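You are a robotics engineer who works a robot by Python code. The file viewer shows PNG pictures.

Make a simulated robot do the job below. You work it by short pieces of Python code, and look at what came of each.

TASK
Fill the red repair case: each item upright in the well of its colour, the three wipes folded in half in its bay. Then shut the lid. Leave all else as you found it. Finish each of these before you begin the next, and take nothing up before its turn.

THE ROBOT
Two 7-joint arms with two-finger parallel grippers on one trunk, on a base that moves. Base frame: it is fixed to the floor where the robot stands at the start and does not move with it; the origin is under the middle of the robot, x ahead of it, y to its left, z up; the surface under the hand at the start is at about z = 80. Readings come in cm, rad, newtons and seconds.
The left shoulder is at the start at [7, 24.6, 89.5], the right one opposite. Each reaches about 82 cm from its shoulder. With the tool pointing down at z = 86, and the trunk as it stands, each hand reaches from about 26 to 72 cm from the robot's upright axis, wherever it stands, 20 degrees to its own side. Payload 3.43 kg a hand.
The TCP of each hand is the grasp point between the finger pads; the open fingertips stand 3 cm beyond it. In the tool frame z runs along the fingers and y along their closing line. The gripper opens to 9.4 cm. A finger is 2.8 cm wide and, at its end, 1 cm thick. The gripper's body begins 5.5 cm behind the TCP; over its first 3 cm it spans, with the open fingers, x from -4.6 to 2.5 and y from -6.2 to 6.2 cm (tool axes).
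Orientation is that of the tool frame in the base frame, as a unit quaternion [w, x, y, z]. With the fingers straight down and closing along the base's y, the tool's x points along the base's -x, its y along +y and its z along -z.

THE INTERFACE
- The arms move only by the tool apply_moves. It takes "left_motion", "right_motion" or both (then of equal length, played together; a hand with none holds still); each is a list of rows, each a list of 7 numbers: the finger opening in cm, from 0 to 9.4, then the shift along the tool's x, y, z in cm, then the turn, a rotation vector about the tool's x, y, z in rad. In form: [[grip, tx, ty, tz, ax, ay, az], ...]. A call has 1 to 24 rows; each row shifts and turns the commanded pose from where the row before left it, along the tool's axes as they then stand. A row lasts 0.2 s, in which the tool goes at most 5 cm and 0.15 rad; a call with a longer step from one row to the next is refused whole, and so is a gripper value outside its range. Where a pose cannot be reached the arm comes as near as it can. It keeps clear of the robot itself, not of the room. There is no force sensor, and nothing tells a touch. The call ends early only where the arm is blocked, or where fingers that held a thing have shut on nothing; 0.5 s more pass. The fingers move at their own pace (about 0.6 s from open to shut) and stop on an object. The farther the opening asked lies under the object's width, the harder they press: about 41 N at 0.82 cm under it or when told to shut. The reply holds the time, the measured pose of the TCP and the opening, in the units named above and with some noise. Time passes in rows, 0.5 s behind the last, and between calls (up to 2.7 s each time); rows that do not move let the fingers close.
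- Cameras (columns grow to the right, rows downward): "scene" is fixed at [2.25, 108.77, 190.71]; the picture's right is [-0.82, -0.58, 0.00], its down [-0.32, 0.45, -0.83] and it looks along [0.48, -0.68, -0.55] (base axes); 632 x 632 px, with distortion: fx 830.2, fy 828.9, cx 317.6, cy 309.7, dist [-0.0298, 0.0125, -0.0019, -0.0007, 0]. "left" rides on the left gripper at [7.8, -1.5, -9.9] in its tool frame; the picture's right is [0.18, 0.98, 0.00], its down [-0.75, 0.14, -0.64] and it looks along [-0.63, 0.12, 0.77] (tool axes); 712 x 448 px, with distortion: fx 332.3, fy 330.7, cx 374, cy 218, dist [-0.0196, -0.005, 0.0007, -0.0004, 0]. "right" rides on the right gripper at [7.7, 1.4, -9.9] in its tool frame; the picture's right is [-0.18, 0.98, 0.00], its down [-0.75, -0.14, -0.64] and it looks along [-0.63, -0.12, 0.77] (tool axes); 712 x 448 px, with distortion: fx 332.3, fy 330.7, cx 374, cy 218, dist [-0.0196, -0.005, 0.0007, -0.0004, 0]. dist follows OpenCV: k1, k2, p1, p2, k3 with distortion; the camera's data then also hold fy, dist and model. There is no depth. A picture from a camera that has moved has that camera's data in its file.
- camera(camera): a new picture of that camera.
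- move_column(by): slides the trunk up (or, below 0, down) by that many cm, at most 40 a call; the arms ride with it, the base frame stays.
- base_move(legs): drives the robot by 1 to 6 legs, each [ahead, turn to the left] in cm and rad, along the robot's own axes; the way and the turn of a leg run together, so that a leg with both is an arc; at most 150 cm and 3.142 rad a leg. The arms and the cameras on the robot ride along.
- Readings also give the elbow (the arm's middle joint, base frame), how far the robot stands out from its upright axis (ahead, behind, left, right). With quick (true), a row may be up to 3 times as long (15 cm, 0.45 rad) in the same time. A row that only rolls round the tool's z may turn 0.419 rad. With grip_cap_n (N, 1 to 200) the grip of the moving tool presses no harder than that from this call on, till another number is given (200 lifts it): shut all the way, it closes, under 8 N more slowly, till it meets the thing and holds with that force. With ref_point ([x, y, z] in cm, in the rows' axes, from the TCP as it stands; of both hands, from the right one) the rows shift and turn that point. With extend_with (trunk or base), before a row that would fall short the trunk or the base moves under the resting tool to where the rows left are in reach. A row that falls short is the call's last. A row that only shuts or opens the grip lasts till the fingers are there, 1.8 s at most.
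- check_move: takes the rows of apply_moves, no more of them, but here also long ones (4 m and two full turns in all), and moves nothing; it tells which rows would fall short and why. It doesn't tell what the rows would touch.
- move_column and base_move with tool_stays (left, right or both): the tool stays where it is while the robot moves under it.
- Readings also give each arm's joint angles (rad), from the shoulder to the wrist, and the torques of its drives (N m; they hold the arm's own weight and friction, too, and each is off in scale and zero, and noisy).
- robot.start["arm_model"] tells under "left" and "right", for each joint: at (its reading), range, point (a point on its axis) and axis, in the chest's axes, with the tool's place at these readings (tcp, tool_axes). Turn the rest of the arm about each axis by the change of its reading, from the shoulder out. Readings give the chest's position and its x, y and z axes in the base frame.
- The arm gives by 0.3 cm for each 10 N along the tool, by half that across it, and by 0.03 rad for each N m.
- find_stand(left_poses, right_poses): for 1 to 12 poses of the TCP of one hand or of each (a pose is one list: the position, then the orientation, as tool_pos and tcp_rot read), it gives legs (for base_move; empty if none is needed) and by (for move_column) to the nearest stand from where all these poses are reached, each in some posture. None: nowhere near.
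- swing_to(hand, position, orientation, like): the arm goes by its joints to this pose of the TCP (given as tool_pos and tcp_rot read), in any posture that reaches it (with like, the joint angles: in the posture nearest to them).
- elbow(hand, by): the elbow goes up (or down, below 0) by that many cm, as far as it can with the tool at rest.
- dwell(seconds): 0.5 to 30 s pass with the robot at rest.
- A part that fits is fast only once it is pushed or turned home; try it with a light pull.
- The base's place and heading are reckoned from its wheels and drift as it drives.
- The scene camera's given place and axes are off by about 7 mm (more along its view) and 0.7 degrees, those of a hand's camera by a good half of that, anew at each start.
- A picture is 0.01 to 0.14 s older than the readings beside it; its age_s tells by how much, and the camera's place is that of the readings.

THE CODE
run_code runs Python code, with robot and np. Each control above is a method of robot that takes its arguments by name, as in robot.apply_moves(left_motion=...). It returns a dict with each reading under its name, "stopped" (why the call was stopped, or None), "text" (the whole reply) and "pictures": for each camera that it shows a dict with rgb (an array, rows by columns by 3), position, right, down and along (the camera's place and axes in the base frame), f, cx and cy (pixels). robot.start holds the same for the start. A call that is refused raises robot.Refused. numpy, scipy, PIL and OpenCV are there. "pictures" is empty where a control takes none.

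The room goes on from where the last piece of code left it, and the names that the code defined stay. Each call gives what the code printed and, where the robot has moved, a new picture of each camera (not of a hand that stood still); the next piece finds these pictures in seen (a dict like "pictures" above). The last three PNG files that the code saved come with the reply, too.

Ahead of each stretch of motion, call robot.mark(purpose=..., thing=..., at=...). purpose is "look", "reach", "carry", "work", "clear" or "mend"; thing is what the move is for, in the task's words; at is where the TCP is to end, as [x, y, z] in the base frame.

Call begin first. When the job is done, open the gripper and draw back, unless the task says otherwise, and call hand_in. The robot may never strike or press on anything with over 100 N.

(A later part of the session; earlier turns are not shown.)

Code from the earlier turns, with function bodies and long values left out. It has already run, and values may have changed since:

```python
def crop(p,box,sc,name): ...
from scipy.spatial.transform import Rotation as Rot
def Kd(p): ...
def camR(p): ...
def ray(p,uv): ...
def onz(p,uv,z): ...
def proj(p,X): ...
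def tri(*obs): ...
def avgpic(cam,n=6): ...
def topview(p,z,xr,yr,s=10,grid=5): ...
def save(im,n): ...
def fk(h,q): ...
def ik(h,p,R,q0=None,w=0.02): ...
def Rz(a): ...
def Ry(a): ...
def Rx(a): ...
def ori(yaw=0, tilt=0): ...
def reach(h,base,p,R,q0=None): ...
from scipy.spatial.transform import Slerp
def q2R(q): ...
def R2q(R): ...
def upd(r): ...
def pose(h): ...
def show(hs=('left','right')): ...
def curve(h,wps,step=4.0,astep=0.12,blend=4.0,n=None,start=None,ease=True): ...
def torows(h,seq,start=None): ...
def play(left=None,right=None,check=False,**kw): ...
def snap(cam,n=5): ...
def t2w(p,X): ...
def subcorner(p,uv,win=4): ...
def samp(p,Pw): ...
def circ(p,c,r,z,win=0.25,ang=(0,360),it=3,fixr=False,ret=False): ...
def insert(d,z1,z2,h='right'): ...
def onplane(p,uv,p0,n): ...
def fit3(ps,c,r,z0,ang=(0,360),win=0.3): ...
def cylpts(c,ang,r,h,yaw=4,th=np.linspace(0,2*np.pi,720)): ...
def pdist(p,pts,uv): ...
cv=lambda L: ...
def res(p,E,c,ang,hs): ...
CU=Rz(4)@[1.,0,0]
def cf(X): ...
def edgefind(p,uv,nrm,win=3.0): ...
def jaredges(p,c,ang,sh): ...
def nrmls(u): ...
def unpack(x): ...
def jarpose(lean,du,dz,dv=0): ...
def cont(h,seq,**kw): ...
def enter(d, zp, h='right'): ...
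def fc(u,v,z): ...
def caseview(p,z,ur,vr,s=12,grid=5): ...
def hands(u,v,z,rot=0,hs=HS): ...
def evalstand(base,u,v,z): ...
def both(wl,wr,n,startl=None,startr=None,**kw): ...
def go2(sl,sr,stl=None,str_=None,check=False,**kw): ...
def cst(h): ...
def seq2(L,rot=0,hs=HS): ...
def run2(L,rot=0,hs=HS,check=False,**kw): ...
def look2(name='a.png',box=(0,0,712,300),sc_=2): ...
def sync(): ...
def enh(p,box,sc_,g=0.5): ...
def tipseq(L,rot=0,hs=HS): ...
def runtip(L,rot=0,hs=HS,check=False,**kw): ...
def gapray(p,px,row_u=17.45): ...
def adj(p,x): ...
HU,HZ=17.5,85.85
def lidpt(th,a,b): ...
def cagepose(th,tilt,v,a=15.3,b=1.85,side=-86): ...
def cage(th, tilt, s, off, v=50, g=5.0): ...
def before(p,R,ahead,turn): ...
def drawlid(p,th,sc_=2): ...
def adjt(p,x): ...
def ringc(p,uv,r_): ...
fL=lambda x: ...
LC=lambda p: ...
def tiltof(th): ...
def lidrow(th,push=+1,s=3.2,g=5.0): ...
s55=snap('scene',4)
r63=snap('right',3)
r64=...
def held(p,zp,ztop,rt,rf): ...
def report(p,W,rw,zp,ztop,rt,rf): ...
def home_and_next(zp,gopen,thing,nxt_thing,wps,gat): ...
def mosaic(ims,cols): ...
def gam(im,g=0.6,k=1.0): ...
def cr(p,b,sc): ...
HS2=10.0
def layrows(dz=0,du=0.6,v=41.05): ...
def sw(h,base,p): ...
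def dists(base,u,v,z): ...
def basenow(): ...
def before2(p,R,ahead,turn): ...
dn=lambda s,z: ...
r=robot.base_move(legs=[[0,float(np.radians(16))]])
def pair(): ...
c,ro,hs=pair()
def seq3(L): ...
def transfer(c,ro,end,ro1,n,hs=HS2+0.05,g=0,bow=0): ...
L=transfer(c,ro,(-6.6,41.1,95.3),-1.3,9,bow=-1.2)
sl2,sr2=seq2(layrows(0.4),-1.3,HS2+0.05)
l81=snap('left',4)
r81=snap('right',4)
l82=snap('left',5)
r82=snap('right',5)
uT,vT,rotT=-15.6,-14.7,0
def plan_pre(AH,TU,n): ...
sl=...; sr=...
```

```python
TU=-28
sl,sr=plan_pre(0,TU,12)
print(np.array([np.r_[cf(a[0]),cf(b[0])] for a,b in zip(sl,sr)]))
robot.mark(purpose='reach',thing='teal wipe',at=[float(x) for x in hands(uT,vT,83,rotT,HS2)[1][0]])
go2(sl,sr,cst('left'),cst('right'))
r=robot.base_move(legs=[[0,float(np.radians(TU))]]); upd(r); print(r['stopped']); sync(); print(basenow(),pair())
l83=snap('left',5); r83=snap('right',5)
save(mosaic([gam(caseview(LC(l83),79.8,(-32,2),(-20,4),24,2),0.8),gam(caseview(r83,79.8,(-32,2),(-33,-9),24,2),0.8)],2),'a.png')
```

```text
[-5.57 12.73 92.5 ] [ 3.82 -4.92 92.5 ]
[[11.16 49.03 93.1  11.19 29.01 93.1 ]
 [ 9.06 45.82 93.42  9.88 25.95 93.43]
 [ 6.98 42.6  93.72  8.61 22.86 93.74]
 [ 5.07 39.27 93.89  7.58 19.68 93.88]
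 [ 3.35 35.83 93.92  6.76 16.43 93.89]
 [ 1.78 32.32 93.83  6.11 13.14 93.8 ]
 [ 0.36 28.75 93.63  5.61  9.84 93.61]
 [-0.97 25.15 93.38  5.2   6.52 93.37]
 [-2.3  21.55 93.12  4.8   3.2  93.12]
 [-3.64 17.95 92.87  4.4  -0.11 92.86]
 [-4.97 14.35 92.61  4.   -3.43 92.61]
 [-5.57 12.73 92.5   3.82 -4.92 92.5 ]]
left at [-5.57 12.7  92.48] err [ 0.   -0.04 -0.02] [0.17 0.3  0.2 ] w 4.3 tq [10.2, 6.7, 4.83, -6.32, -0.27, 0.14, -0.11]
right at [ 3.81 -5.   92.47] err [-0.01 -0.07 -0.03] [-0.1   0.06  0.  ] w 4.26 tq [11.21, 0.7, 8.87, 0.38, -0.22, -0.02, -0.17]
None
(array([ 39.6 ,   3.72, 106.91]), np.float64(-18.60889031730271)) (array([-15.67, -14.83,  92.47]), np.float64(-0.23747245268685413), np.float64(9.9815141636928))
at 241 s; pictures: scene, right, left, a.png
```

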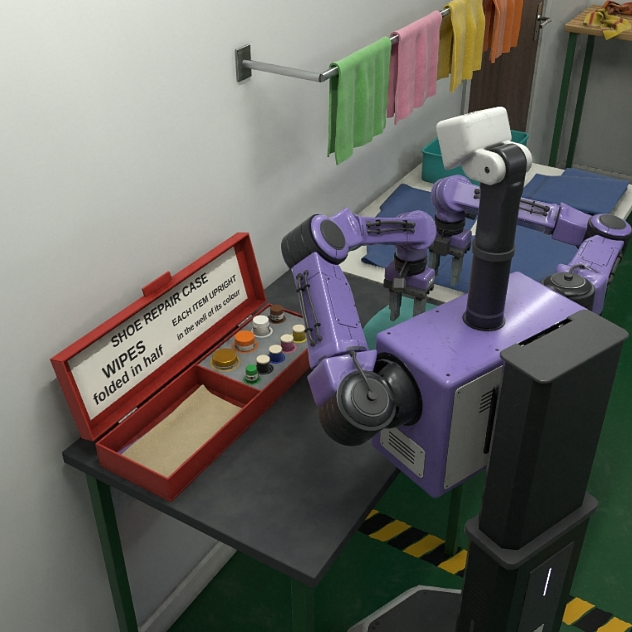

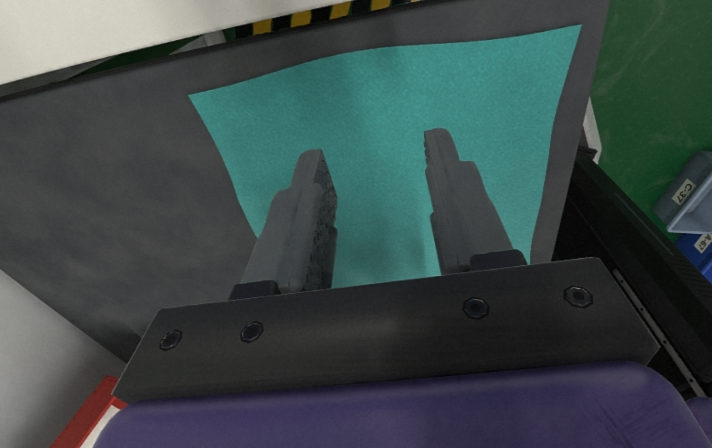

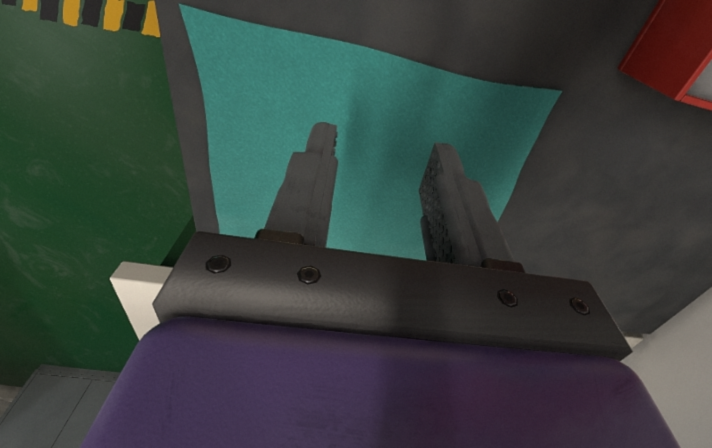

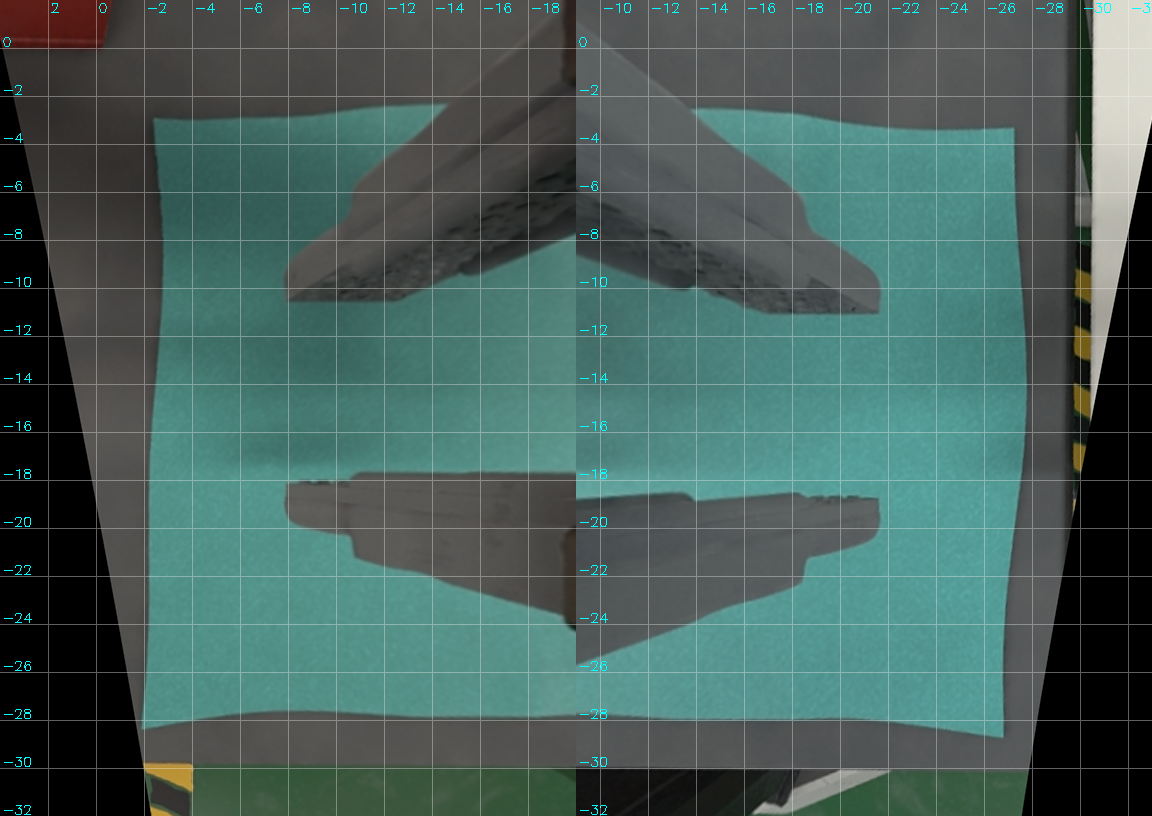

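```python
uT,vT,rotT=-15.4,-14.85,-0.85
L=[(uT-0.15,vT,90.3,4.3),(uT,vT,87.0,4.3),(uT,vT,84.4,4.3),(uT,vT,83.3,4.3),(uT,vT,82.93,4.3)]
if run2(L,rotT,HS2,check=True):
    es=run2(L,rotT,HS2)
    if all(0.08<e[2]<0.4 for e in es):
        robot.mark(purpose='work',thing='teal wipe',at=[float(x) for x in hands(uT,vT,95.3,rotT,HS2)[1][0]])
        es=run2([(uT,vT,82.95,2.9),(uT,vT,82.97,1.5),(uT,vT,83.0,0.0),(uT,vT,83.04,0.0)],rotT,HS2,grip_cap_n=200)
    l84=snap('left',4); r84=snap('right',4)
    save(mosaic([gam(cr(l84,(230,20,530,240),3),0.8),gam(cr(r84,(230,20,530,240),3),0.8)],2),'a.png')
```

```text
every row is in reach
left at [-15.25  -4.84  83.15] err [-0.    0.01  0.22] [-0.16 -0.17 -0.07] w 4.3 tq [8.67, 3.41, 4.08, -3.07, 0.09, -0.02, -0.09]
right at [-15.56 -24.81  83.14] err [-0.01  0.04  0.21] [-0.08 -0.08  0.25] w 4.26 tq [9.93, 0.87, 6.86, 1.37, 0.16, 0.18, -0.07]
left at [-15.28  -4.84  83.14] err [-0.03  0.01  0.1 ] [-0.24 -0.25  0.09] w 0.22 tq [9.69, 4.7, 4.44, -3.75, -0.05, 0.04, -0.04]
right at [-15.51 -24.73  83.16] err [0.03 0.12 0.12] [-0.08  0.08 -0.07] w 0.22 tq [10.6, 1.78, 7.13, 0.94, -0.2, -0.02, -0.06]
at 245 s; pictures: scene, right, left, a.png
```

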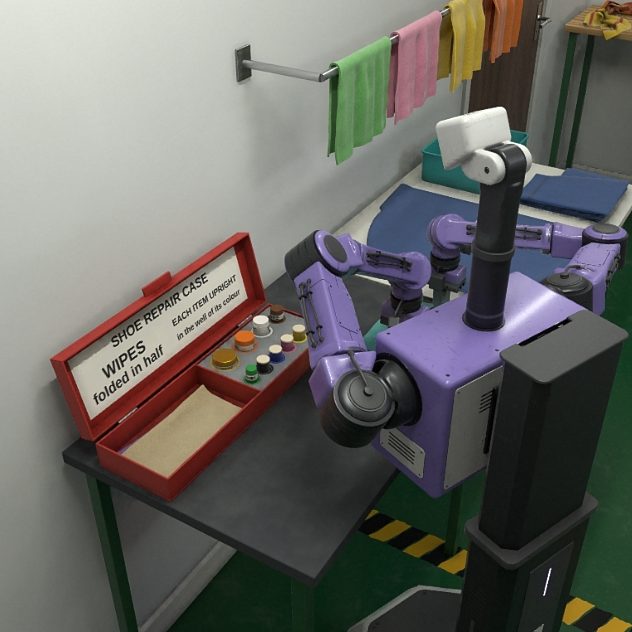

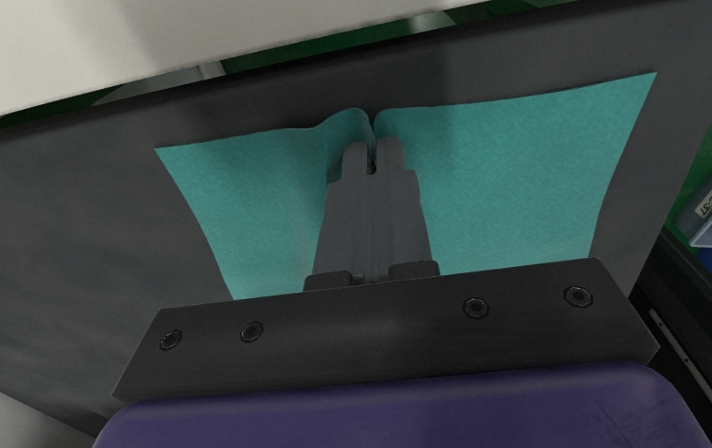

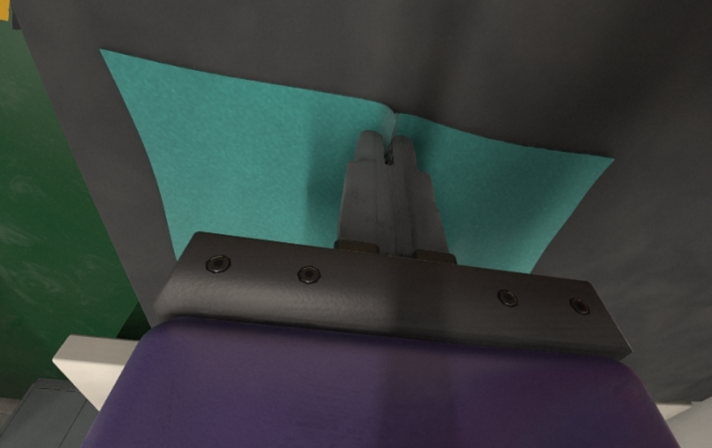

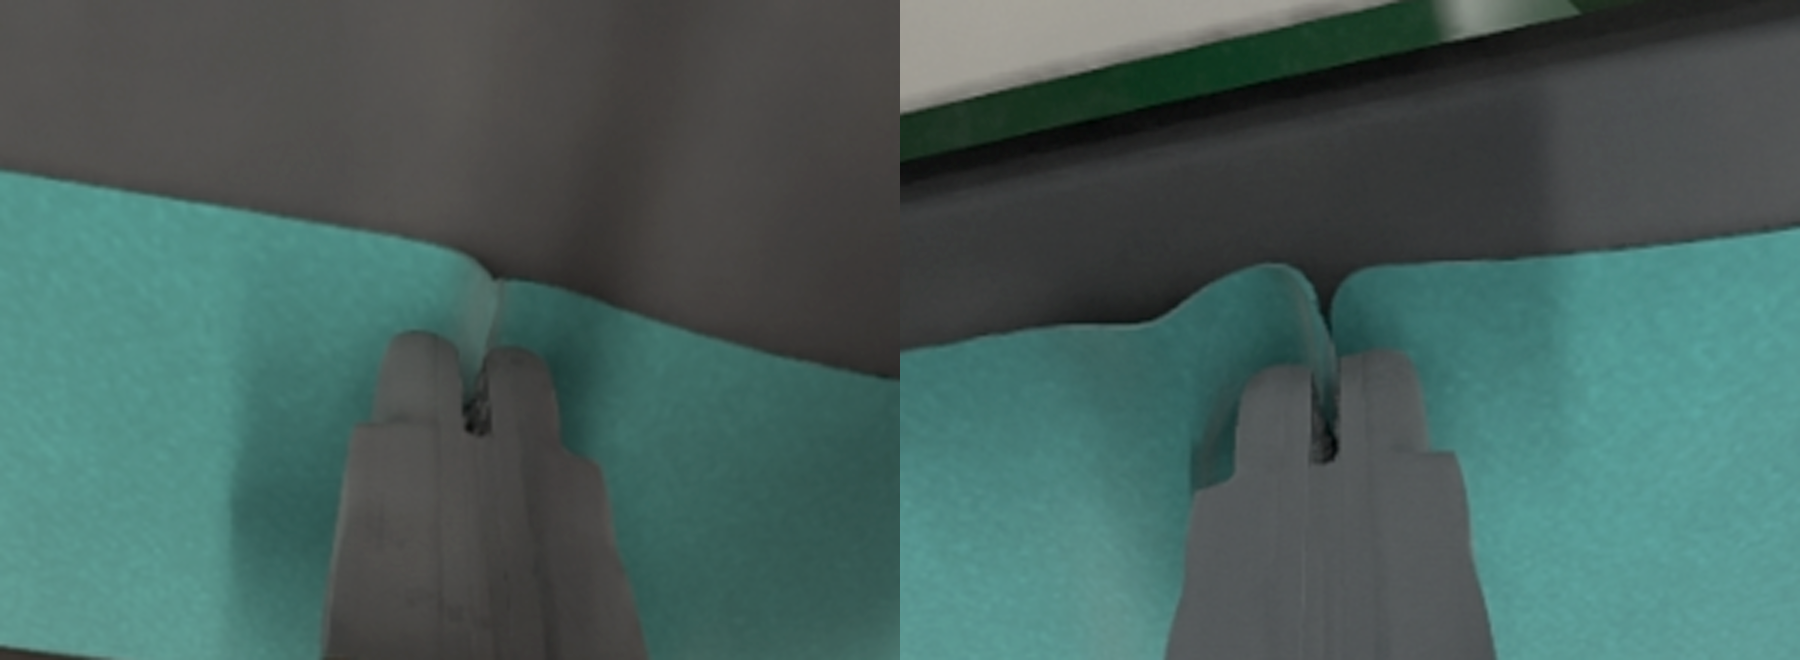

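```python
print([cf(onz(LC(l84),px,79.8)) for px in((101,49),(613,158))],[cf(onz(r84,px,79.8)) for px in((657,72),(155,149))])
L=[(uT,vT,83.6,0),(uT,vT,84.8,0),(uT,vT,86.8,0),(uT,vT,89.2,0),(uT,vT,91.6,0),(uT,vT,93.7,0),(uT,vT,95.2,0),(uT,vT,95.9,0)]
if run2(L,rotT,HS2+0.05,check=True):
    es=run2(L,rotT,HS2+0.05)
    l85=snap('left',4); r85=snap('right',4)
    save(mosaic([gam(cr(l85,(230,0,530,220),3),0.8),gam(cr(r85,(230,0,530,220),3),0.8)],2),'a.png')
s85=snap('scene',8)
save(mosaic([gam(cr(s85,(120,255,200,315),8),0.7),gam(cr(s55,(160,310,280,400),5.3),0.7),gam(cr(r64,(380,60,470,160),5),0.7),gam(cr(r63,(300,0,712,300),1.6),0.7)],2),'b.png')
```

```text
[array([-26.84,  -1.93,  79.8 ]), array([-4.13, -2.95, 79.8 ])] [array([-27.02, -26.73,  79.8 ]), array([ -6.18, -27.58,  79.8 ])]
every row is in reach
left at [-15.26  -4.79  95.94] err [-0.01  0.01  0.04] [-0.32 -0.17  0.09] w 0.22 tq [10.69, 8.46, 4.4, -5.72, 0.03, -0.37, -0.08]
right at [-15.47 -24.87  95.91] err [0.07 0.03 0.01] [ 0.16  0.17 -0.15] w 0.22 tq [12.91, -0.58, 8.04, -1.52, -0.6, -0.57, -0.07]
at 248 s; pictures: scene, right, left, a.png, b.png
```

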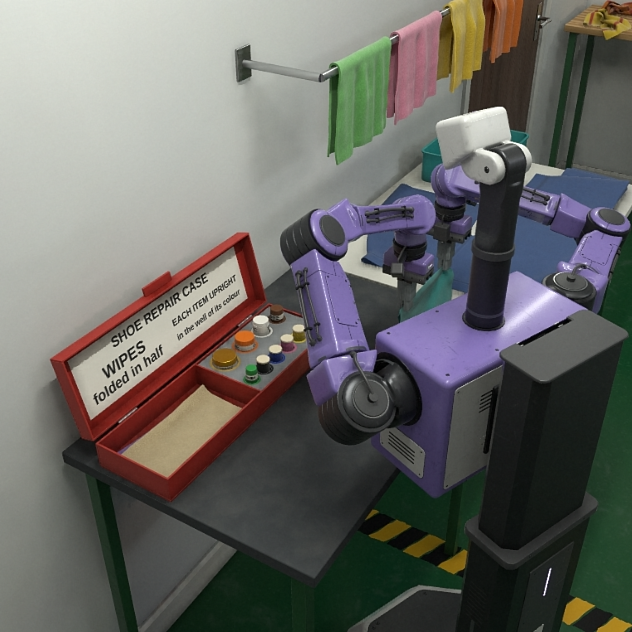

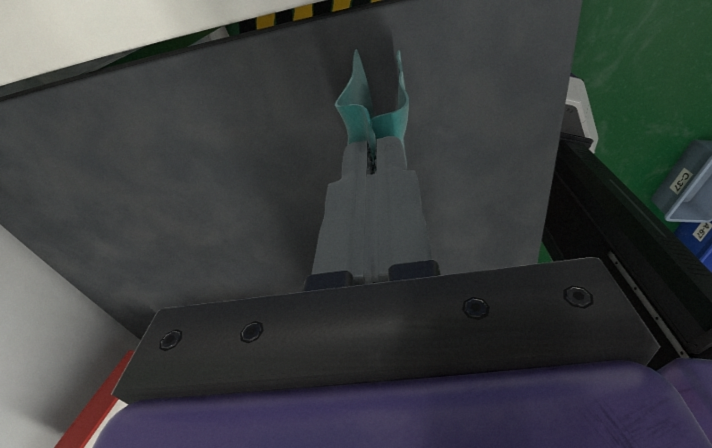

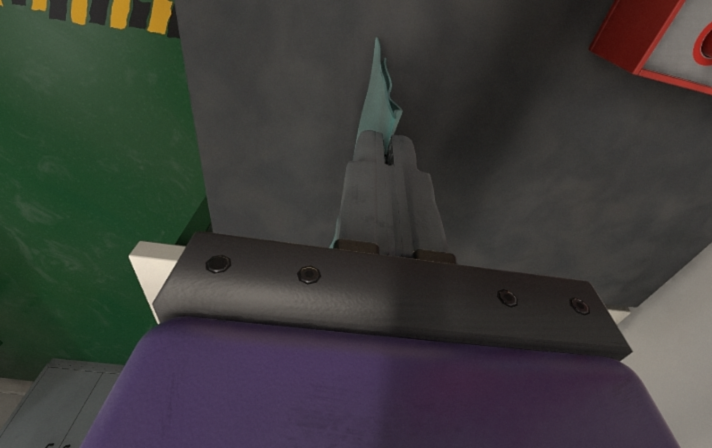

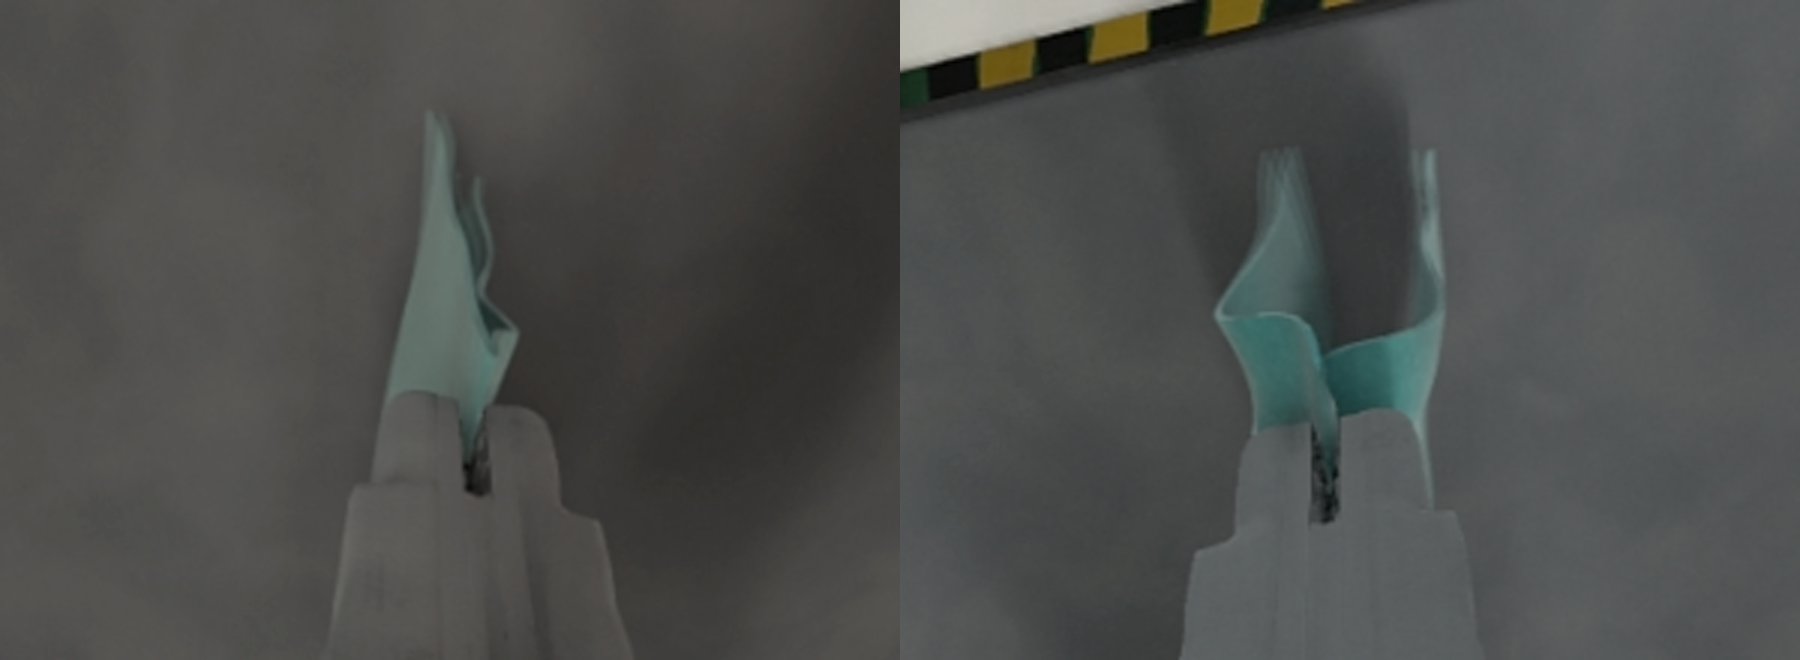

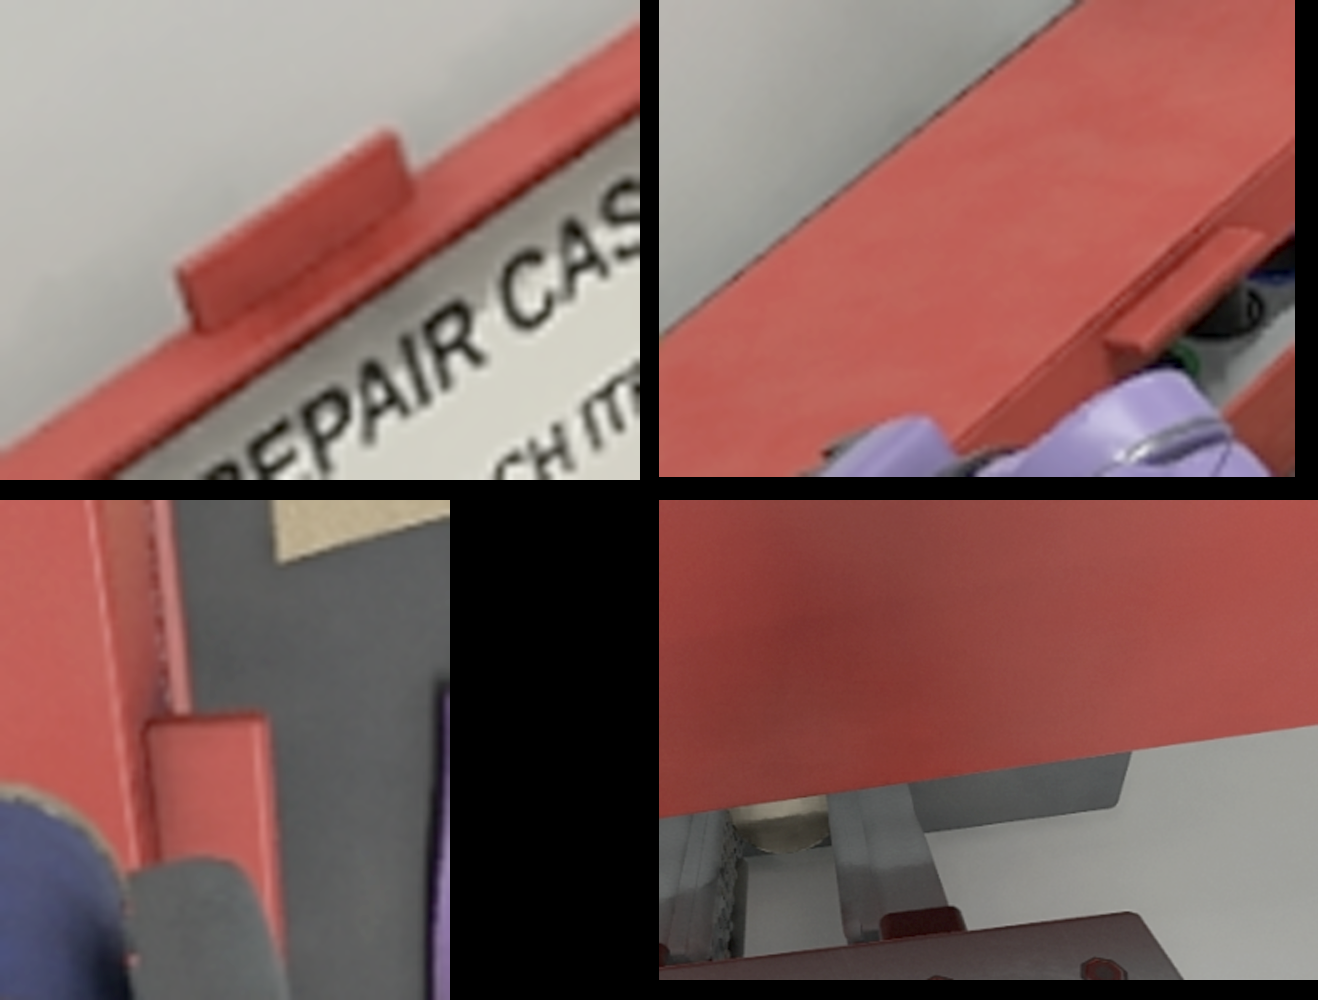

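```python
HU=18.3
print(HU,HZ)
for hd in (9,12,16,20):
    base=(39.6,3.7,hd,106.9); q=np.array([1.87,0.59,1.05,1.44,-0.83,-1.51,-0.56]); out=''
    for th in (104,90,70,50,30,15,4):
        p,R,_=lidrow(th); q,e,el,d=reach('left',base,p,R,q); out+=' | %d e%.1f d%.0f'%(th,e,d)
    print(hd,out,np.round(q,2),np.round(dists(base,13.8,41,85.6),1))
c,ro,hs=pair()
L=transfer(c,ro,(-13.6,12.0,95.9),-21,9)
sl,sr=seq3(L); go2(sl,sr,cst('left'),cst('right'),check=True)
```

```text
18.3 85.85
9  | 104 e0.0 d56 | 90 e0.0 d52 | 70 e0.0 d45 | 50 e0.0 d37 | 30 e0.0 d30 | 15 e0.0 d27 | 4 e0.0 d27 [ 1.9   1.26  0.88  2.45 -2.59 -1.19  0.37] [54.7 59.1]
12  | 104 e0.0 d57 | 90 e0.0 d53 | 70 e0.0 d46 | 50 e0.0 d38 | 30 e0.0 d31 | 15 e0.0 d29 | 4 e0.0 d28 [ 1.87  1.16  0.93  2.41 -2.57 -1.18  0.39] [56.  57.8]
16  | 104 e0.0 d59 | 90 e0.0 d55 | 70 e0.0 d48 | 50 e0.0 d40 | 30 e0.0 d33 | 15 e0.0 d30 | 4 e0.0 d30 [ 1.84  1.04  0.97  2.35 -2.56 -1.15  0.4 ] [57.8 56. ]
20  | 104 e0.0 d61 | 90 e0.0 d56 | 70 e0.0 d49 | 50 e0.0 d42 | 30 e0.0 d35 | 15 e0.0 d32 | 4 e0.0 d32 [ 1.82  0.92  1.01  2.28 -2.54 -1.12  0.4 ] [59.5 54.2]
every row is in reach
at 248 s; pictures: scene
```

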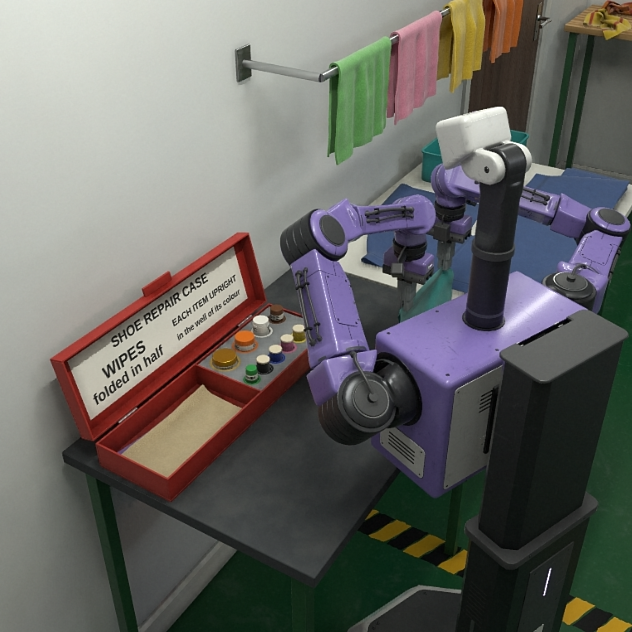

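```python
robot.mark(purpose='carry',thing='teal wipe',at=[float(x) for x in hands(13.8,41.0,85.6,-1.3,HS2)[1][0]])
go2(sl,sr,cst('left'),cst('right'))
r=robot.base_move(legs=[[0,float(np.radians(33.5))]]); upd(r); print(r['stopped']); sync(); print(basenow(),pair())
c,ro,hs=pair()
L=transfer(c,ro,(-6.6,41.0,95.4),-1.3,6,bow=-0.6)
sl,sr=seq3(L)
sl2,sr2=seq2(layrows(0.8,0.6,40.9),-1.3,HS2+0.05)
if go2(sl+sl2,sr+sr2,cst('left'),cst('right'),check=True):
    go2(sl,sr,cst('left'),cst('right'))
    l86=snap('left',4); r86=snap('right',4)
    save(mosaic([caseview(LC(l86),85.8,(-3,22),(38,60),30,2),caseview(r86,85.8,(-3,22),(22,44),30,2)],2),'a.png')
```

```text
left at [-9.97 21.47 95.87] err [ 0.03  0.09 -0.03] [-0.55  0.16 -0.25] w 0.22 tq [8.35, -1.55, 4.41, -3.72, -0.36, -0.46, -0.13]
right at [-17.14   2.69  95.99] err [0.05 0.08 0.09] [ 0.04 -0.25  0.17] w 0.22 tq [11.62, -0.25, 6.92, -1.85, -0.3, -0.39, -0.04]
None
(array([ 39.63,   3.81, 106.87]), np.float64(15.754143082009984)) (array([-12.36,  32.23,  95.9 ]), np.float64(13.45810249892553), np.float64(10.016389069919361))
every row is in reach
left at [-6.34 51.04 95.39] err [ 0.04 -0.01 -0.01] [-0.24  0.08  0.05] w 0.22 tq [10.06, -3.18, 5.34, -4.27, -0.87, -0.37, -0.09]
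right at [-6.82 30.93 95.44] err [ 0.01 -0.02  0.04] [ 0.49 -0.15  0.22] w 0.22 tq [13.75, 0.44, 6.85, -1.38, -0.13, -0.35, -0.05]
at 255 s; pictures: scene, right, left, a.png
```

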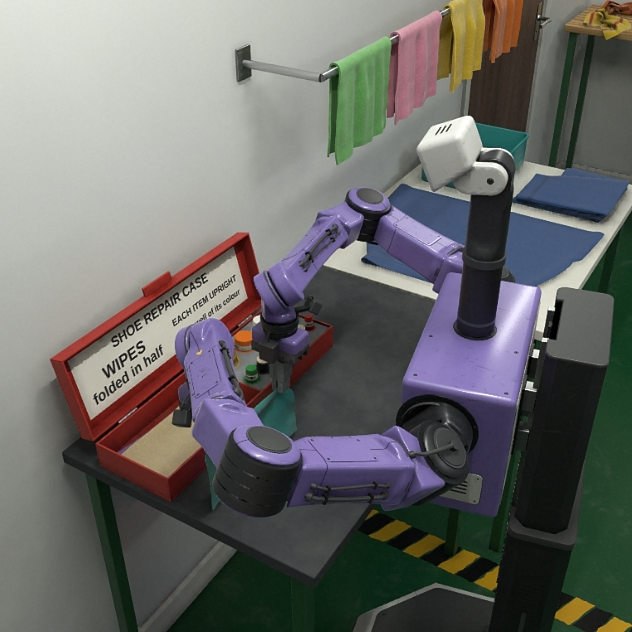

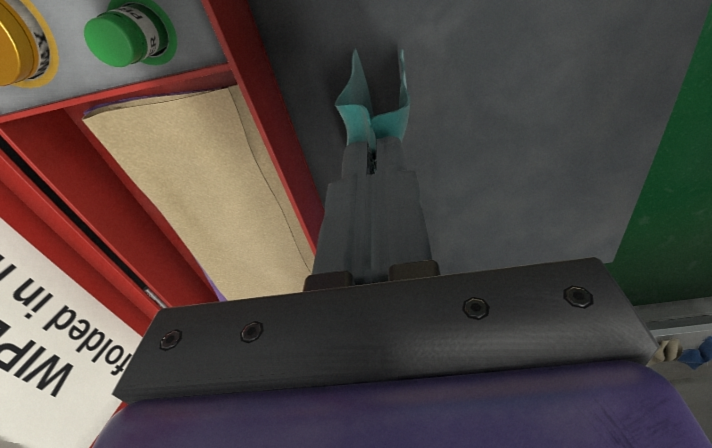

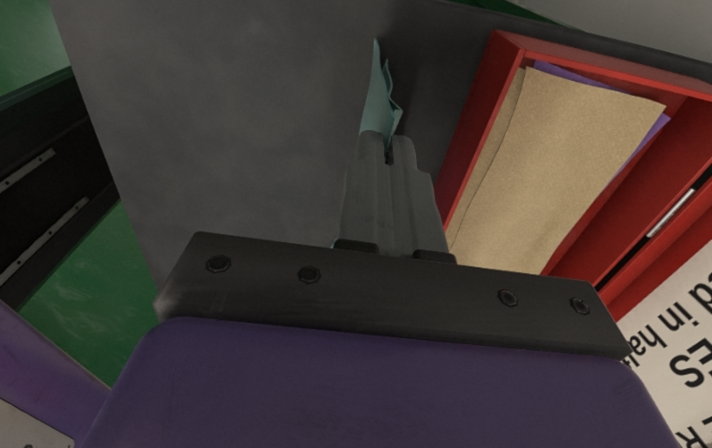

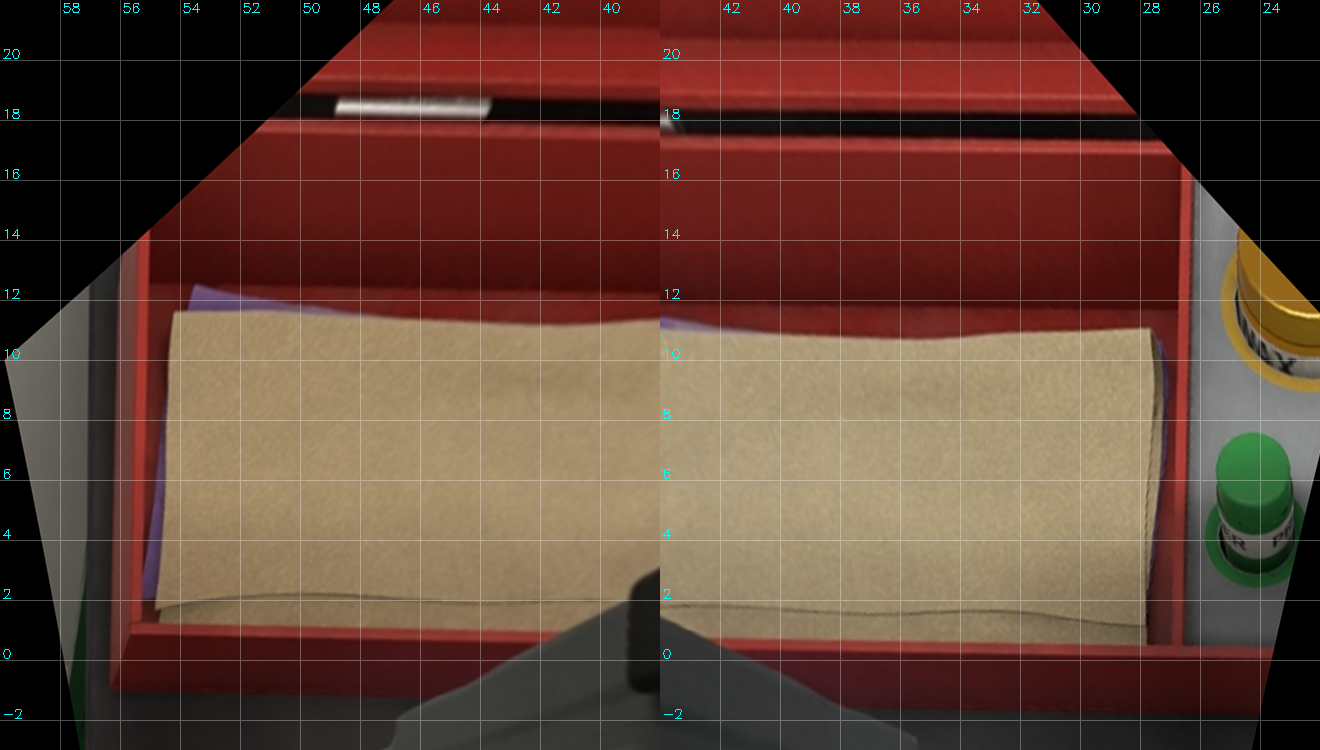

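```python
es=run2(layrows(0.7,0.6,40.95),-1.3,HS2+0.05)
l87=snap('left',4); r87=snap('right',4)
save(mosaic([gam(caseview(LC(l87),81.4,(-1,20),(38,58),32,2),0.6),gam(caseview(r87,81.4,(-1,20),(24,44),32,2),0.6)],2),'a.png')
save(gam(cr(r87,(300,40,680,280),3.5),0.6),'b.png')
```

```text
left at [14.01 50.94 85.5 ] err [-0.02 -0.06  0.  ] [-0.08  0.08  0.05] w 0.22 tq [15.79, 0.57, 4.85, -3.7, -0.86, -0.12, -0.12]
right at [13.54 30.95 85.52] err [-0.03  0.05  0.02] [0.16 0.   0.22] w 0.22 tq [18.97, 0.72, 6.96, 0.33, -0.4, -0.25, -0.04]
at 258 s; pictures: scene, right, left, a.png, b.png
```

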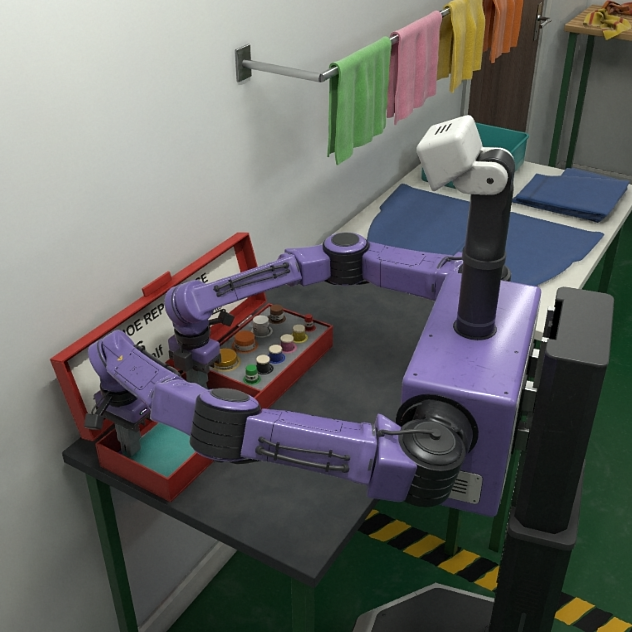

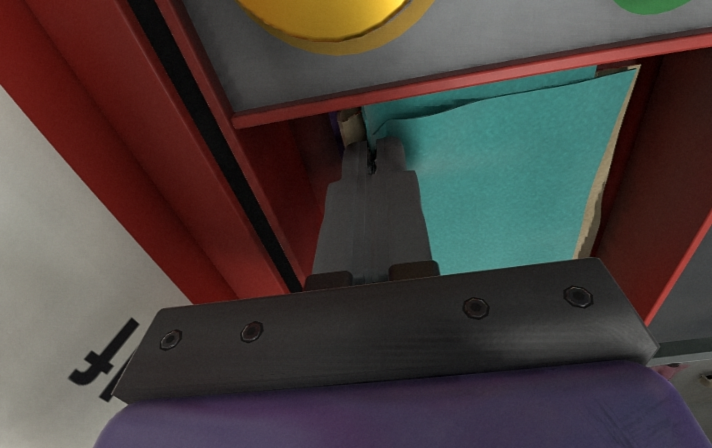

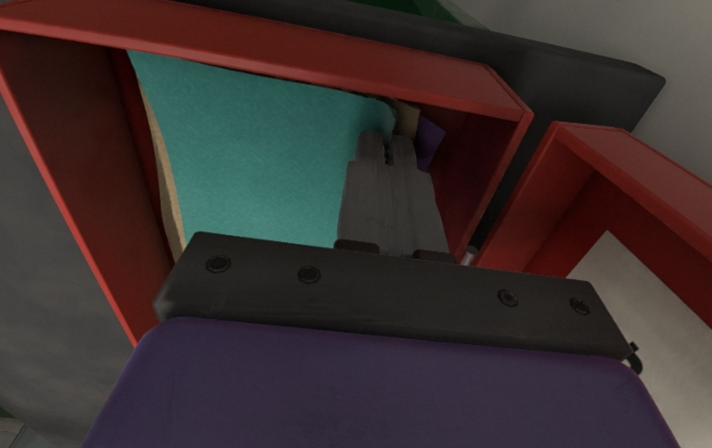

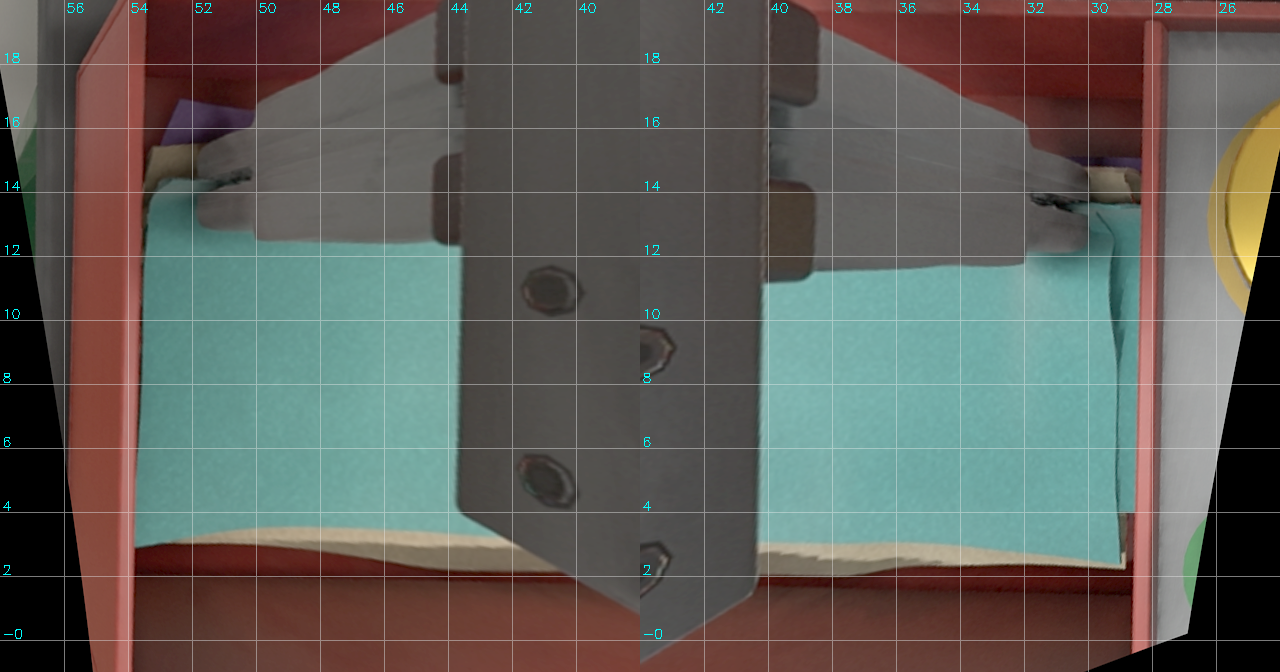

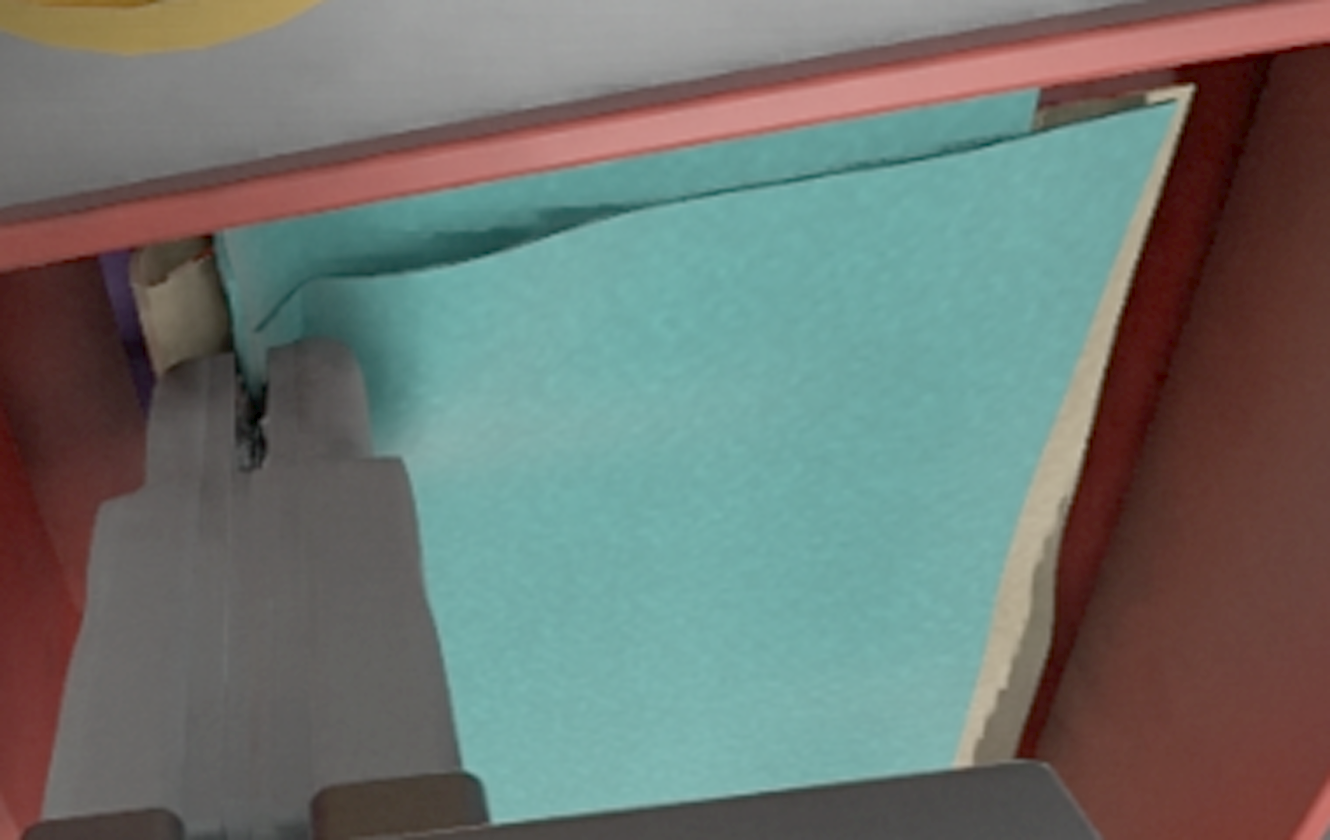

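```python
robot.mark(purpose='clear',thing='teal wipe',at=[float(x) for x in hands(11,40.95,94,-1.3,HS2)[1][0]])
es=run2([(13.8,40.95,85.5,2.1),(13.8,40.95,86.5,2.1),(13.7,40.95,88.9,2.1),(13.0,40.95,91.8,2.1),(11.6,40.95,94.2,2.1)],-1.3,HS2+0.05)
l88=snap('left',5); r88=snap('right',5)
save(mosaic([gam(caseview(LC(l88),81.4,(-1,20),(38,58),32,2),0.7),gam(caseview(r88,81.4,(-1,20),(24,44),32,2),0.7)],2),'a.png')
s88=snap('scene',8); save(gam(cr(s88,(80,280,350,510),4.5),0.8),'b.png')
```

```text
left at [11.86 50.97 94.16] err [ 0.04 -0.03 -0.04] [-0.08  0.08  0.05] w 2.13 tq [15.0, -1.29, 5.6, -3.82, -0.09, -0.07, -0.05]
right at [11.4  30.92 94.18] err [ 0.03  0.02 -0.02] [0.16 0.   0.22] w 2.11 tq [18.47, -1.03, 7.95, -0.66, -0.07, -0.08, -0.09]
at 265 s; pictures: scene, right, left, a.png, b.png
```

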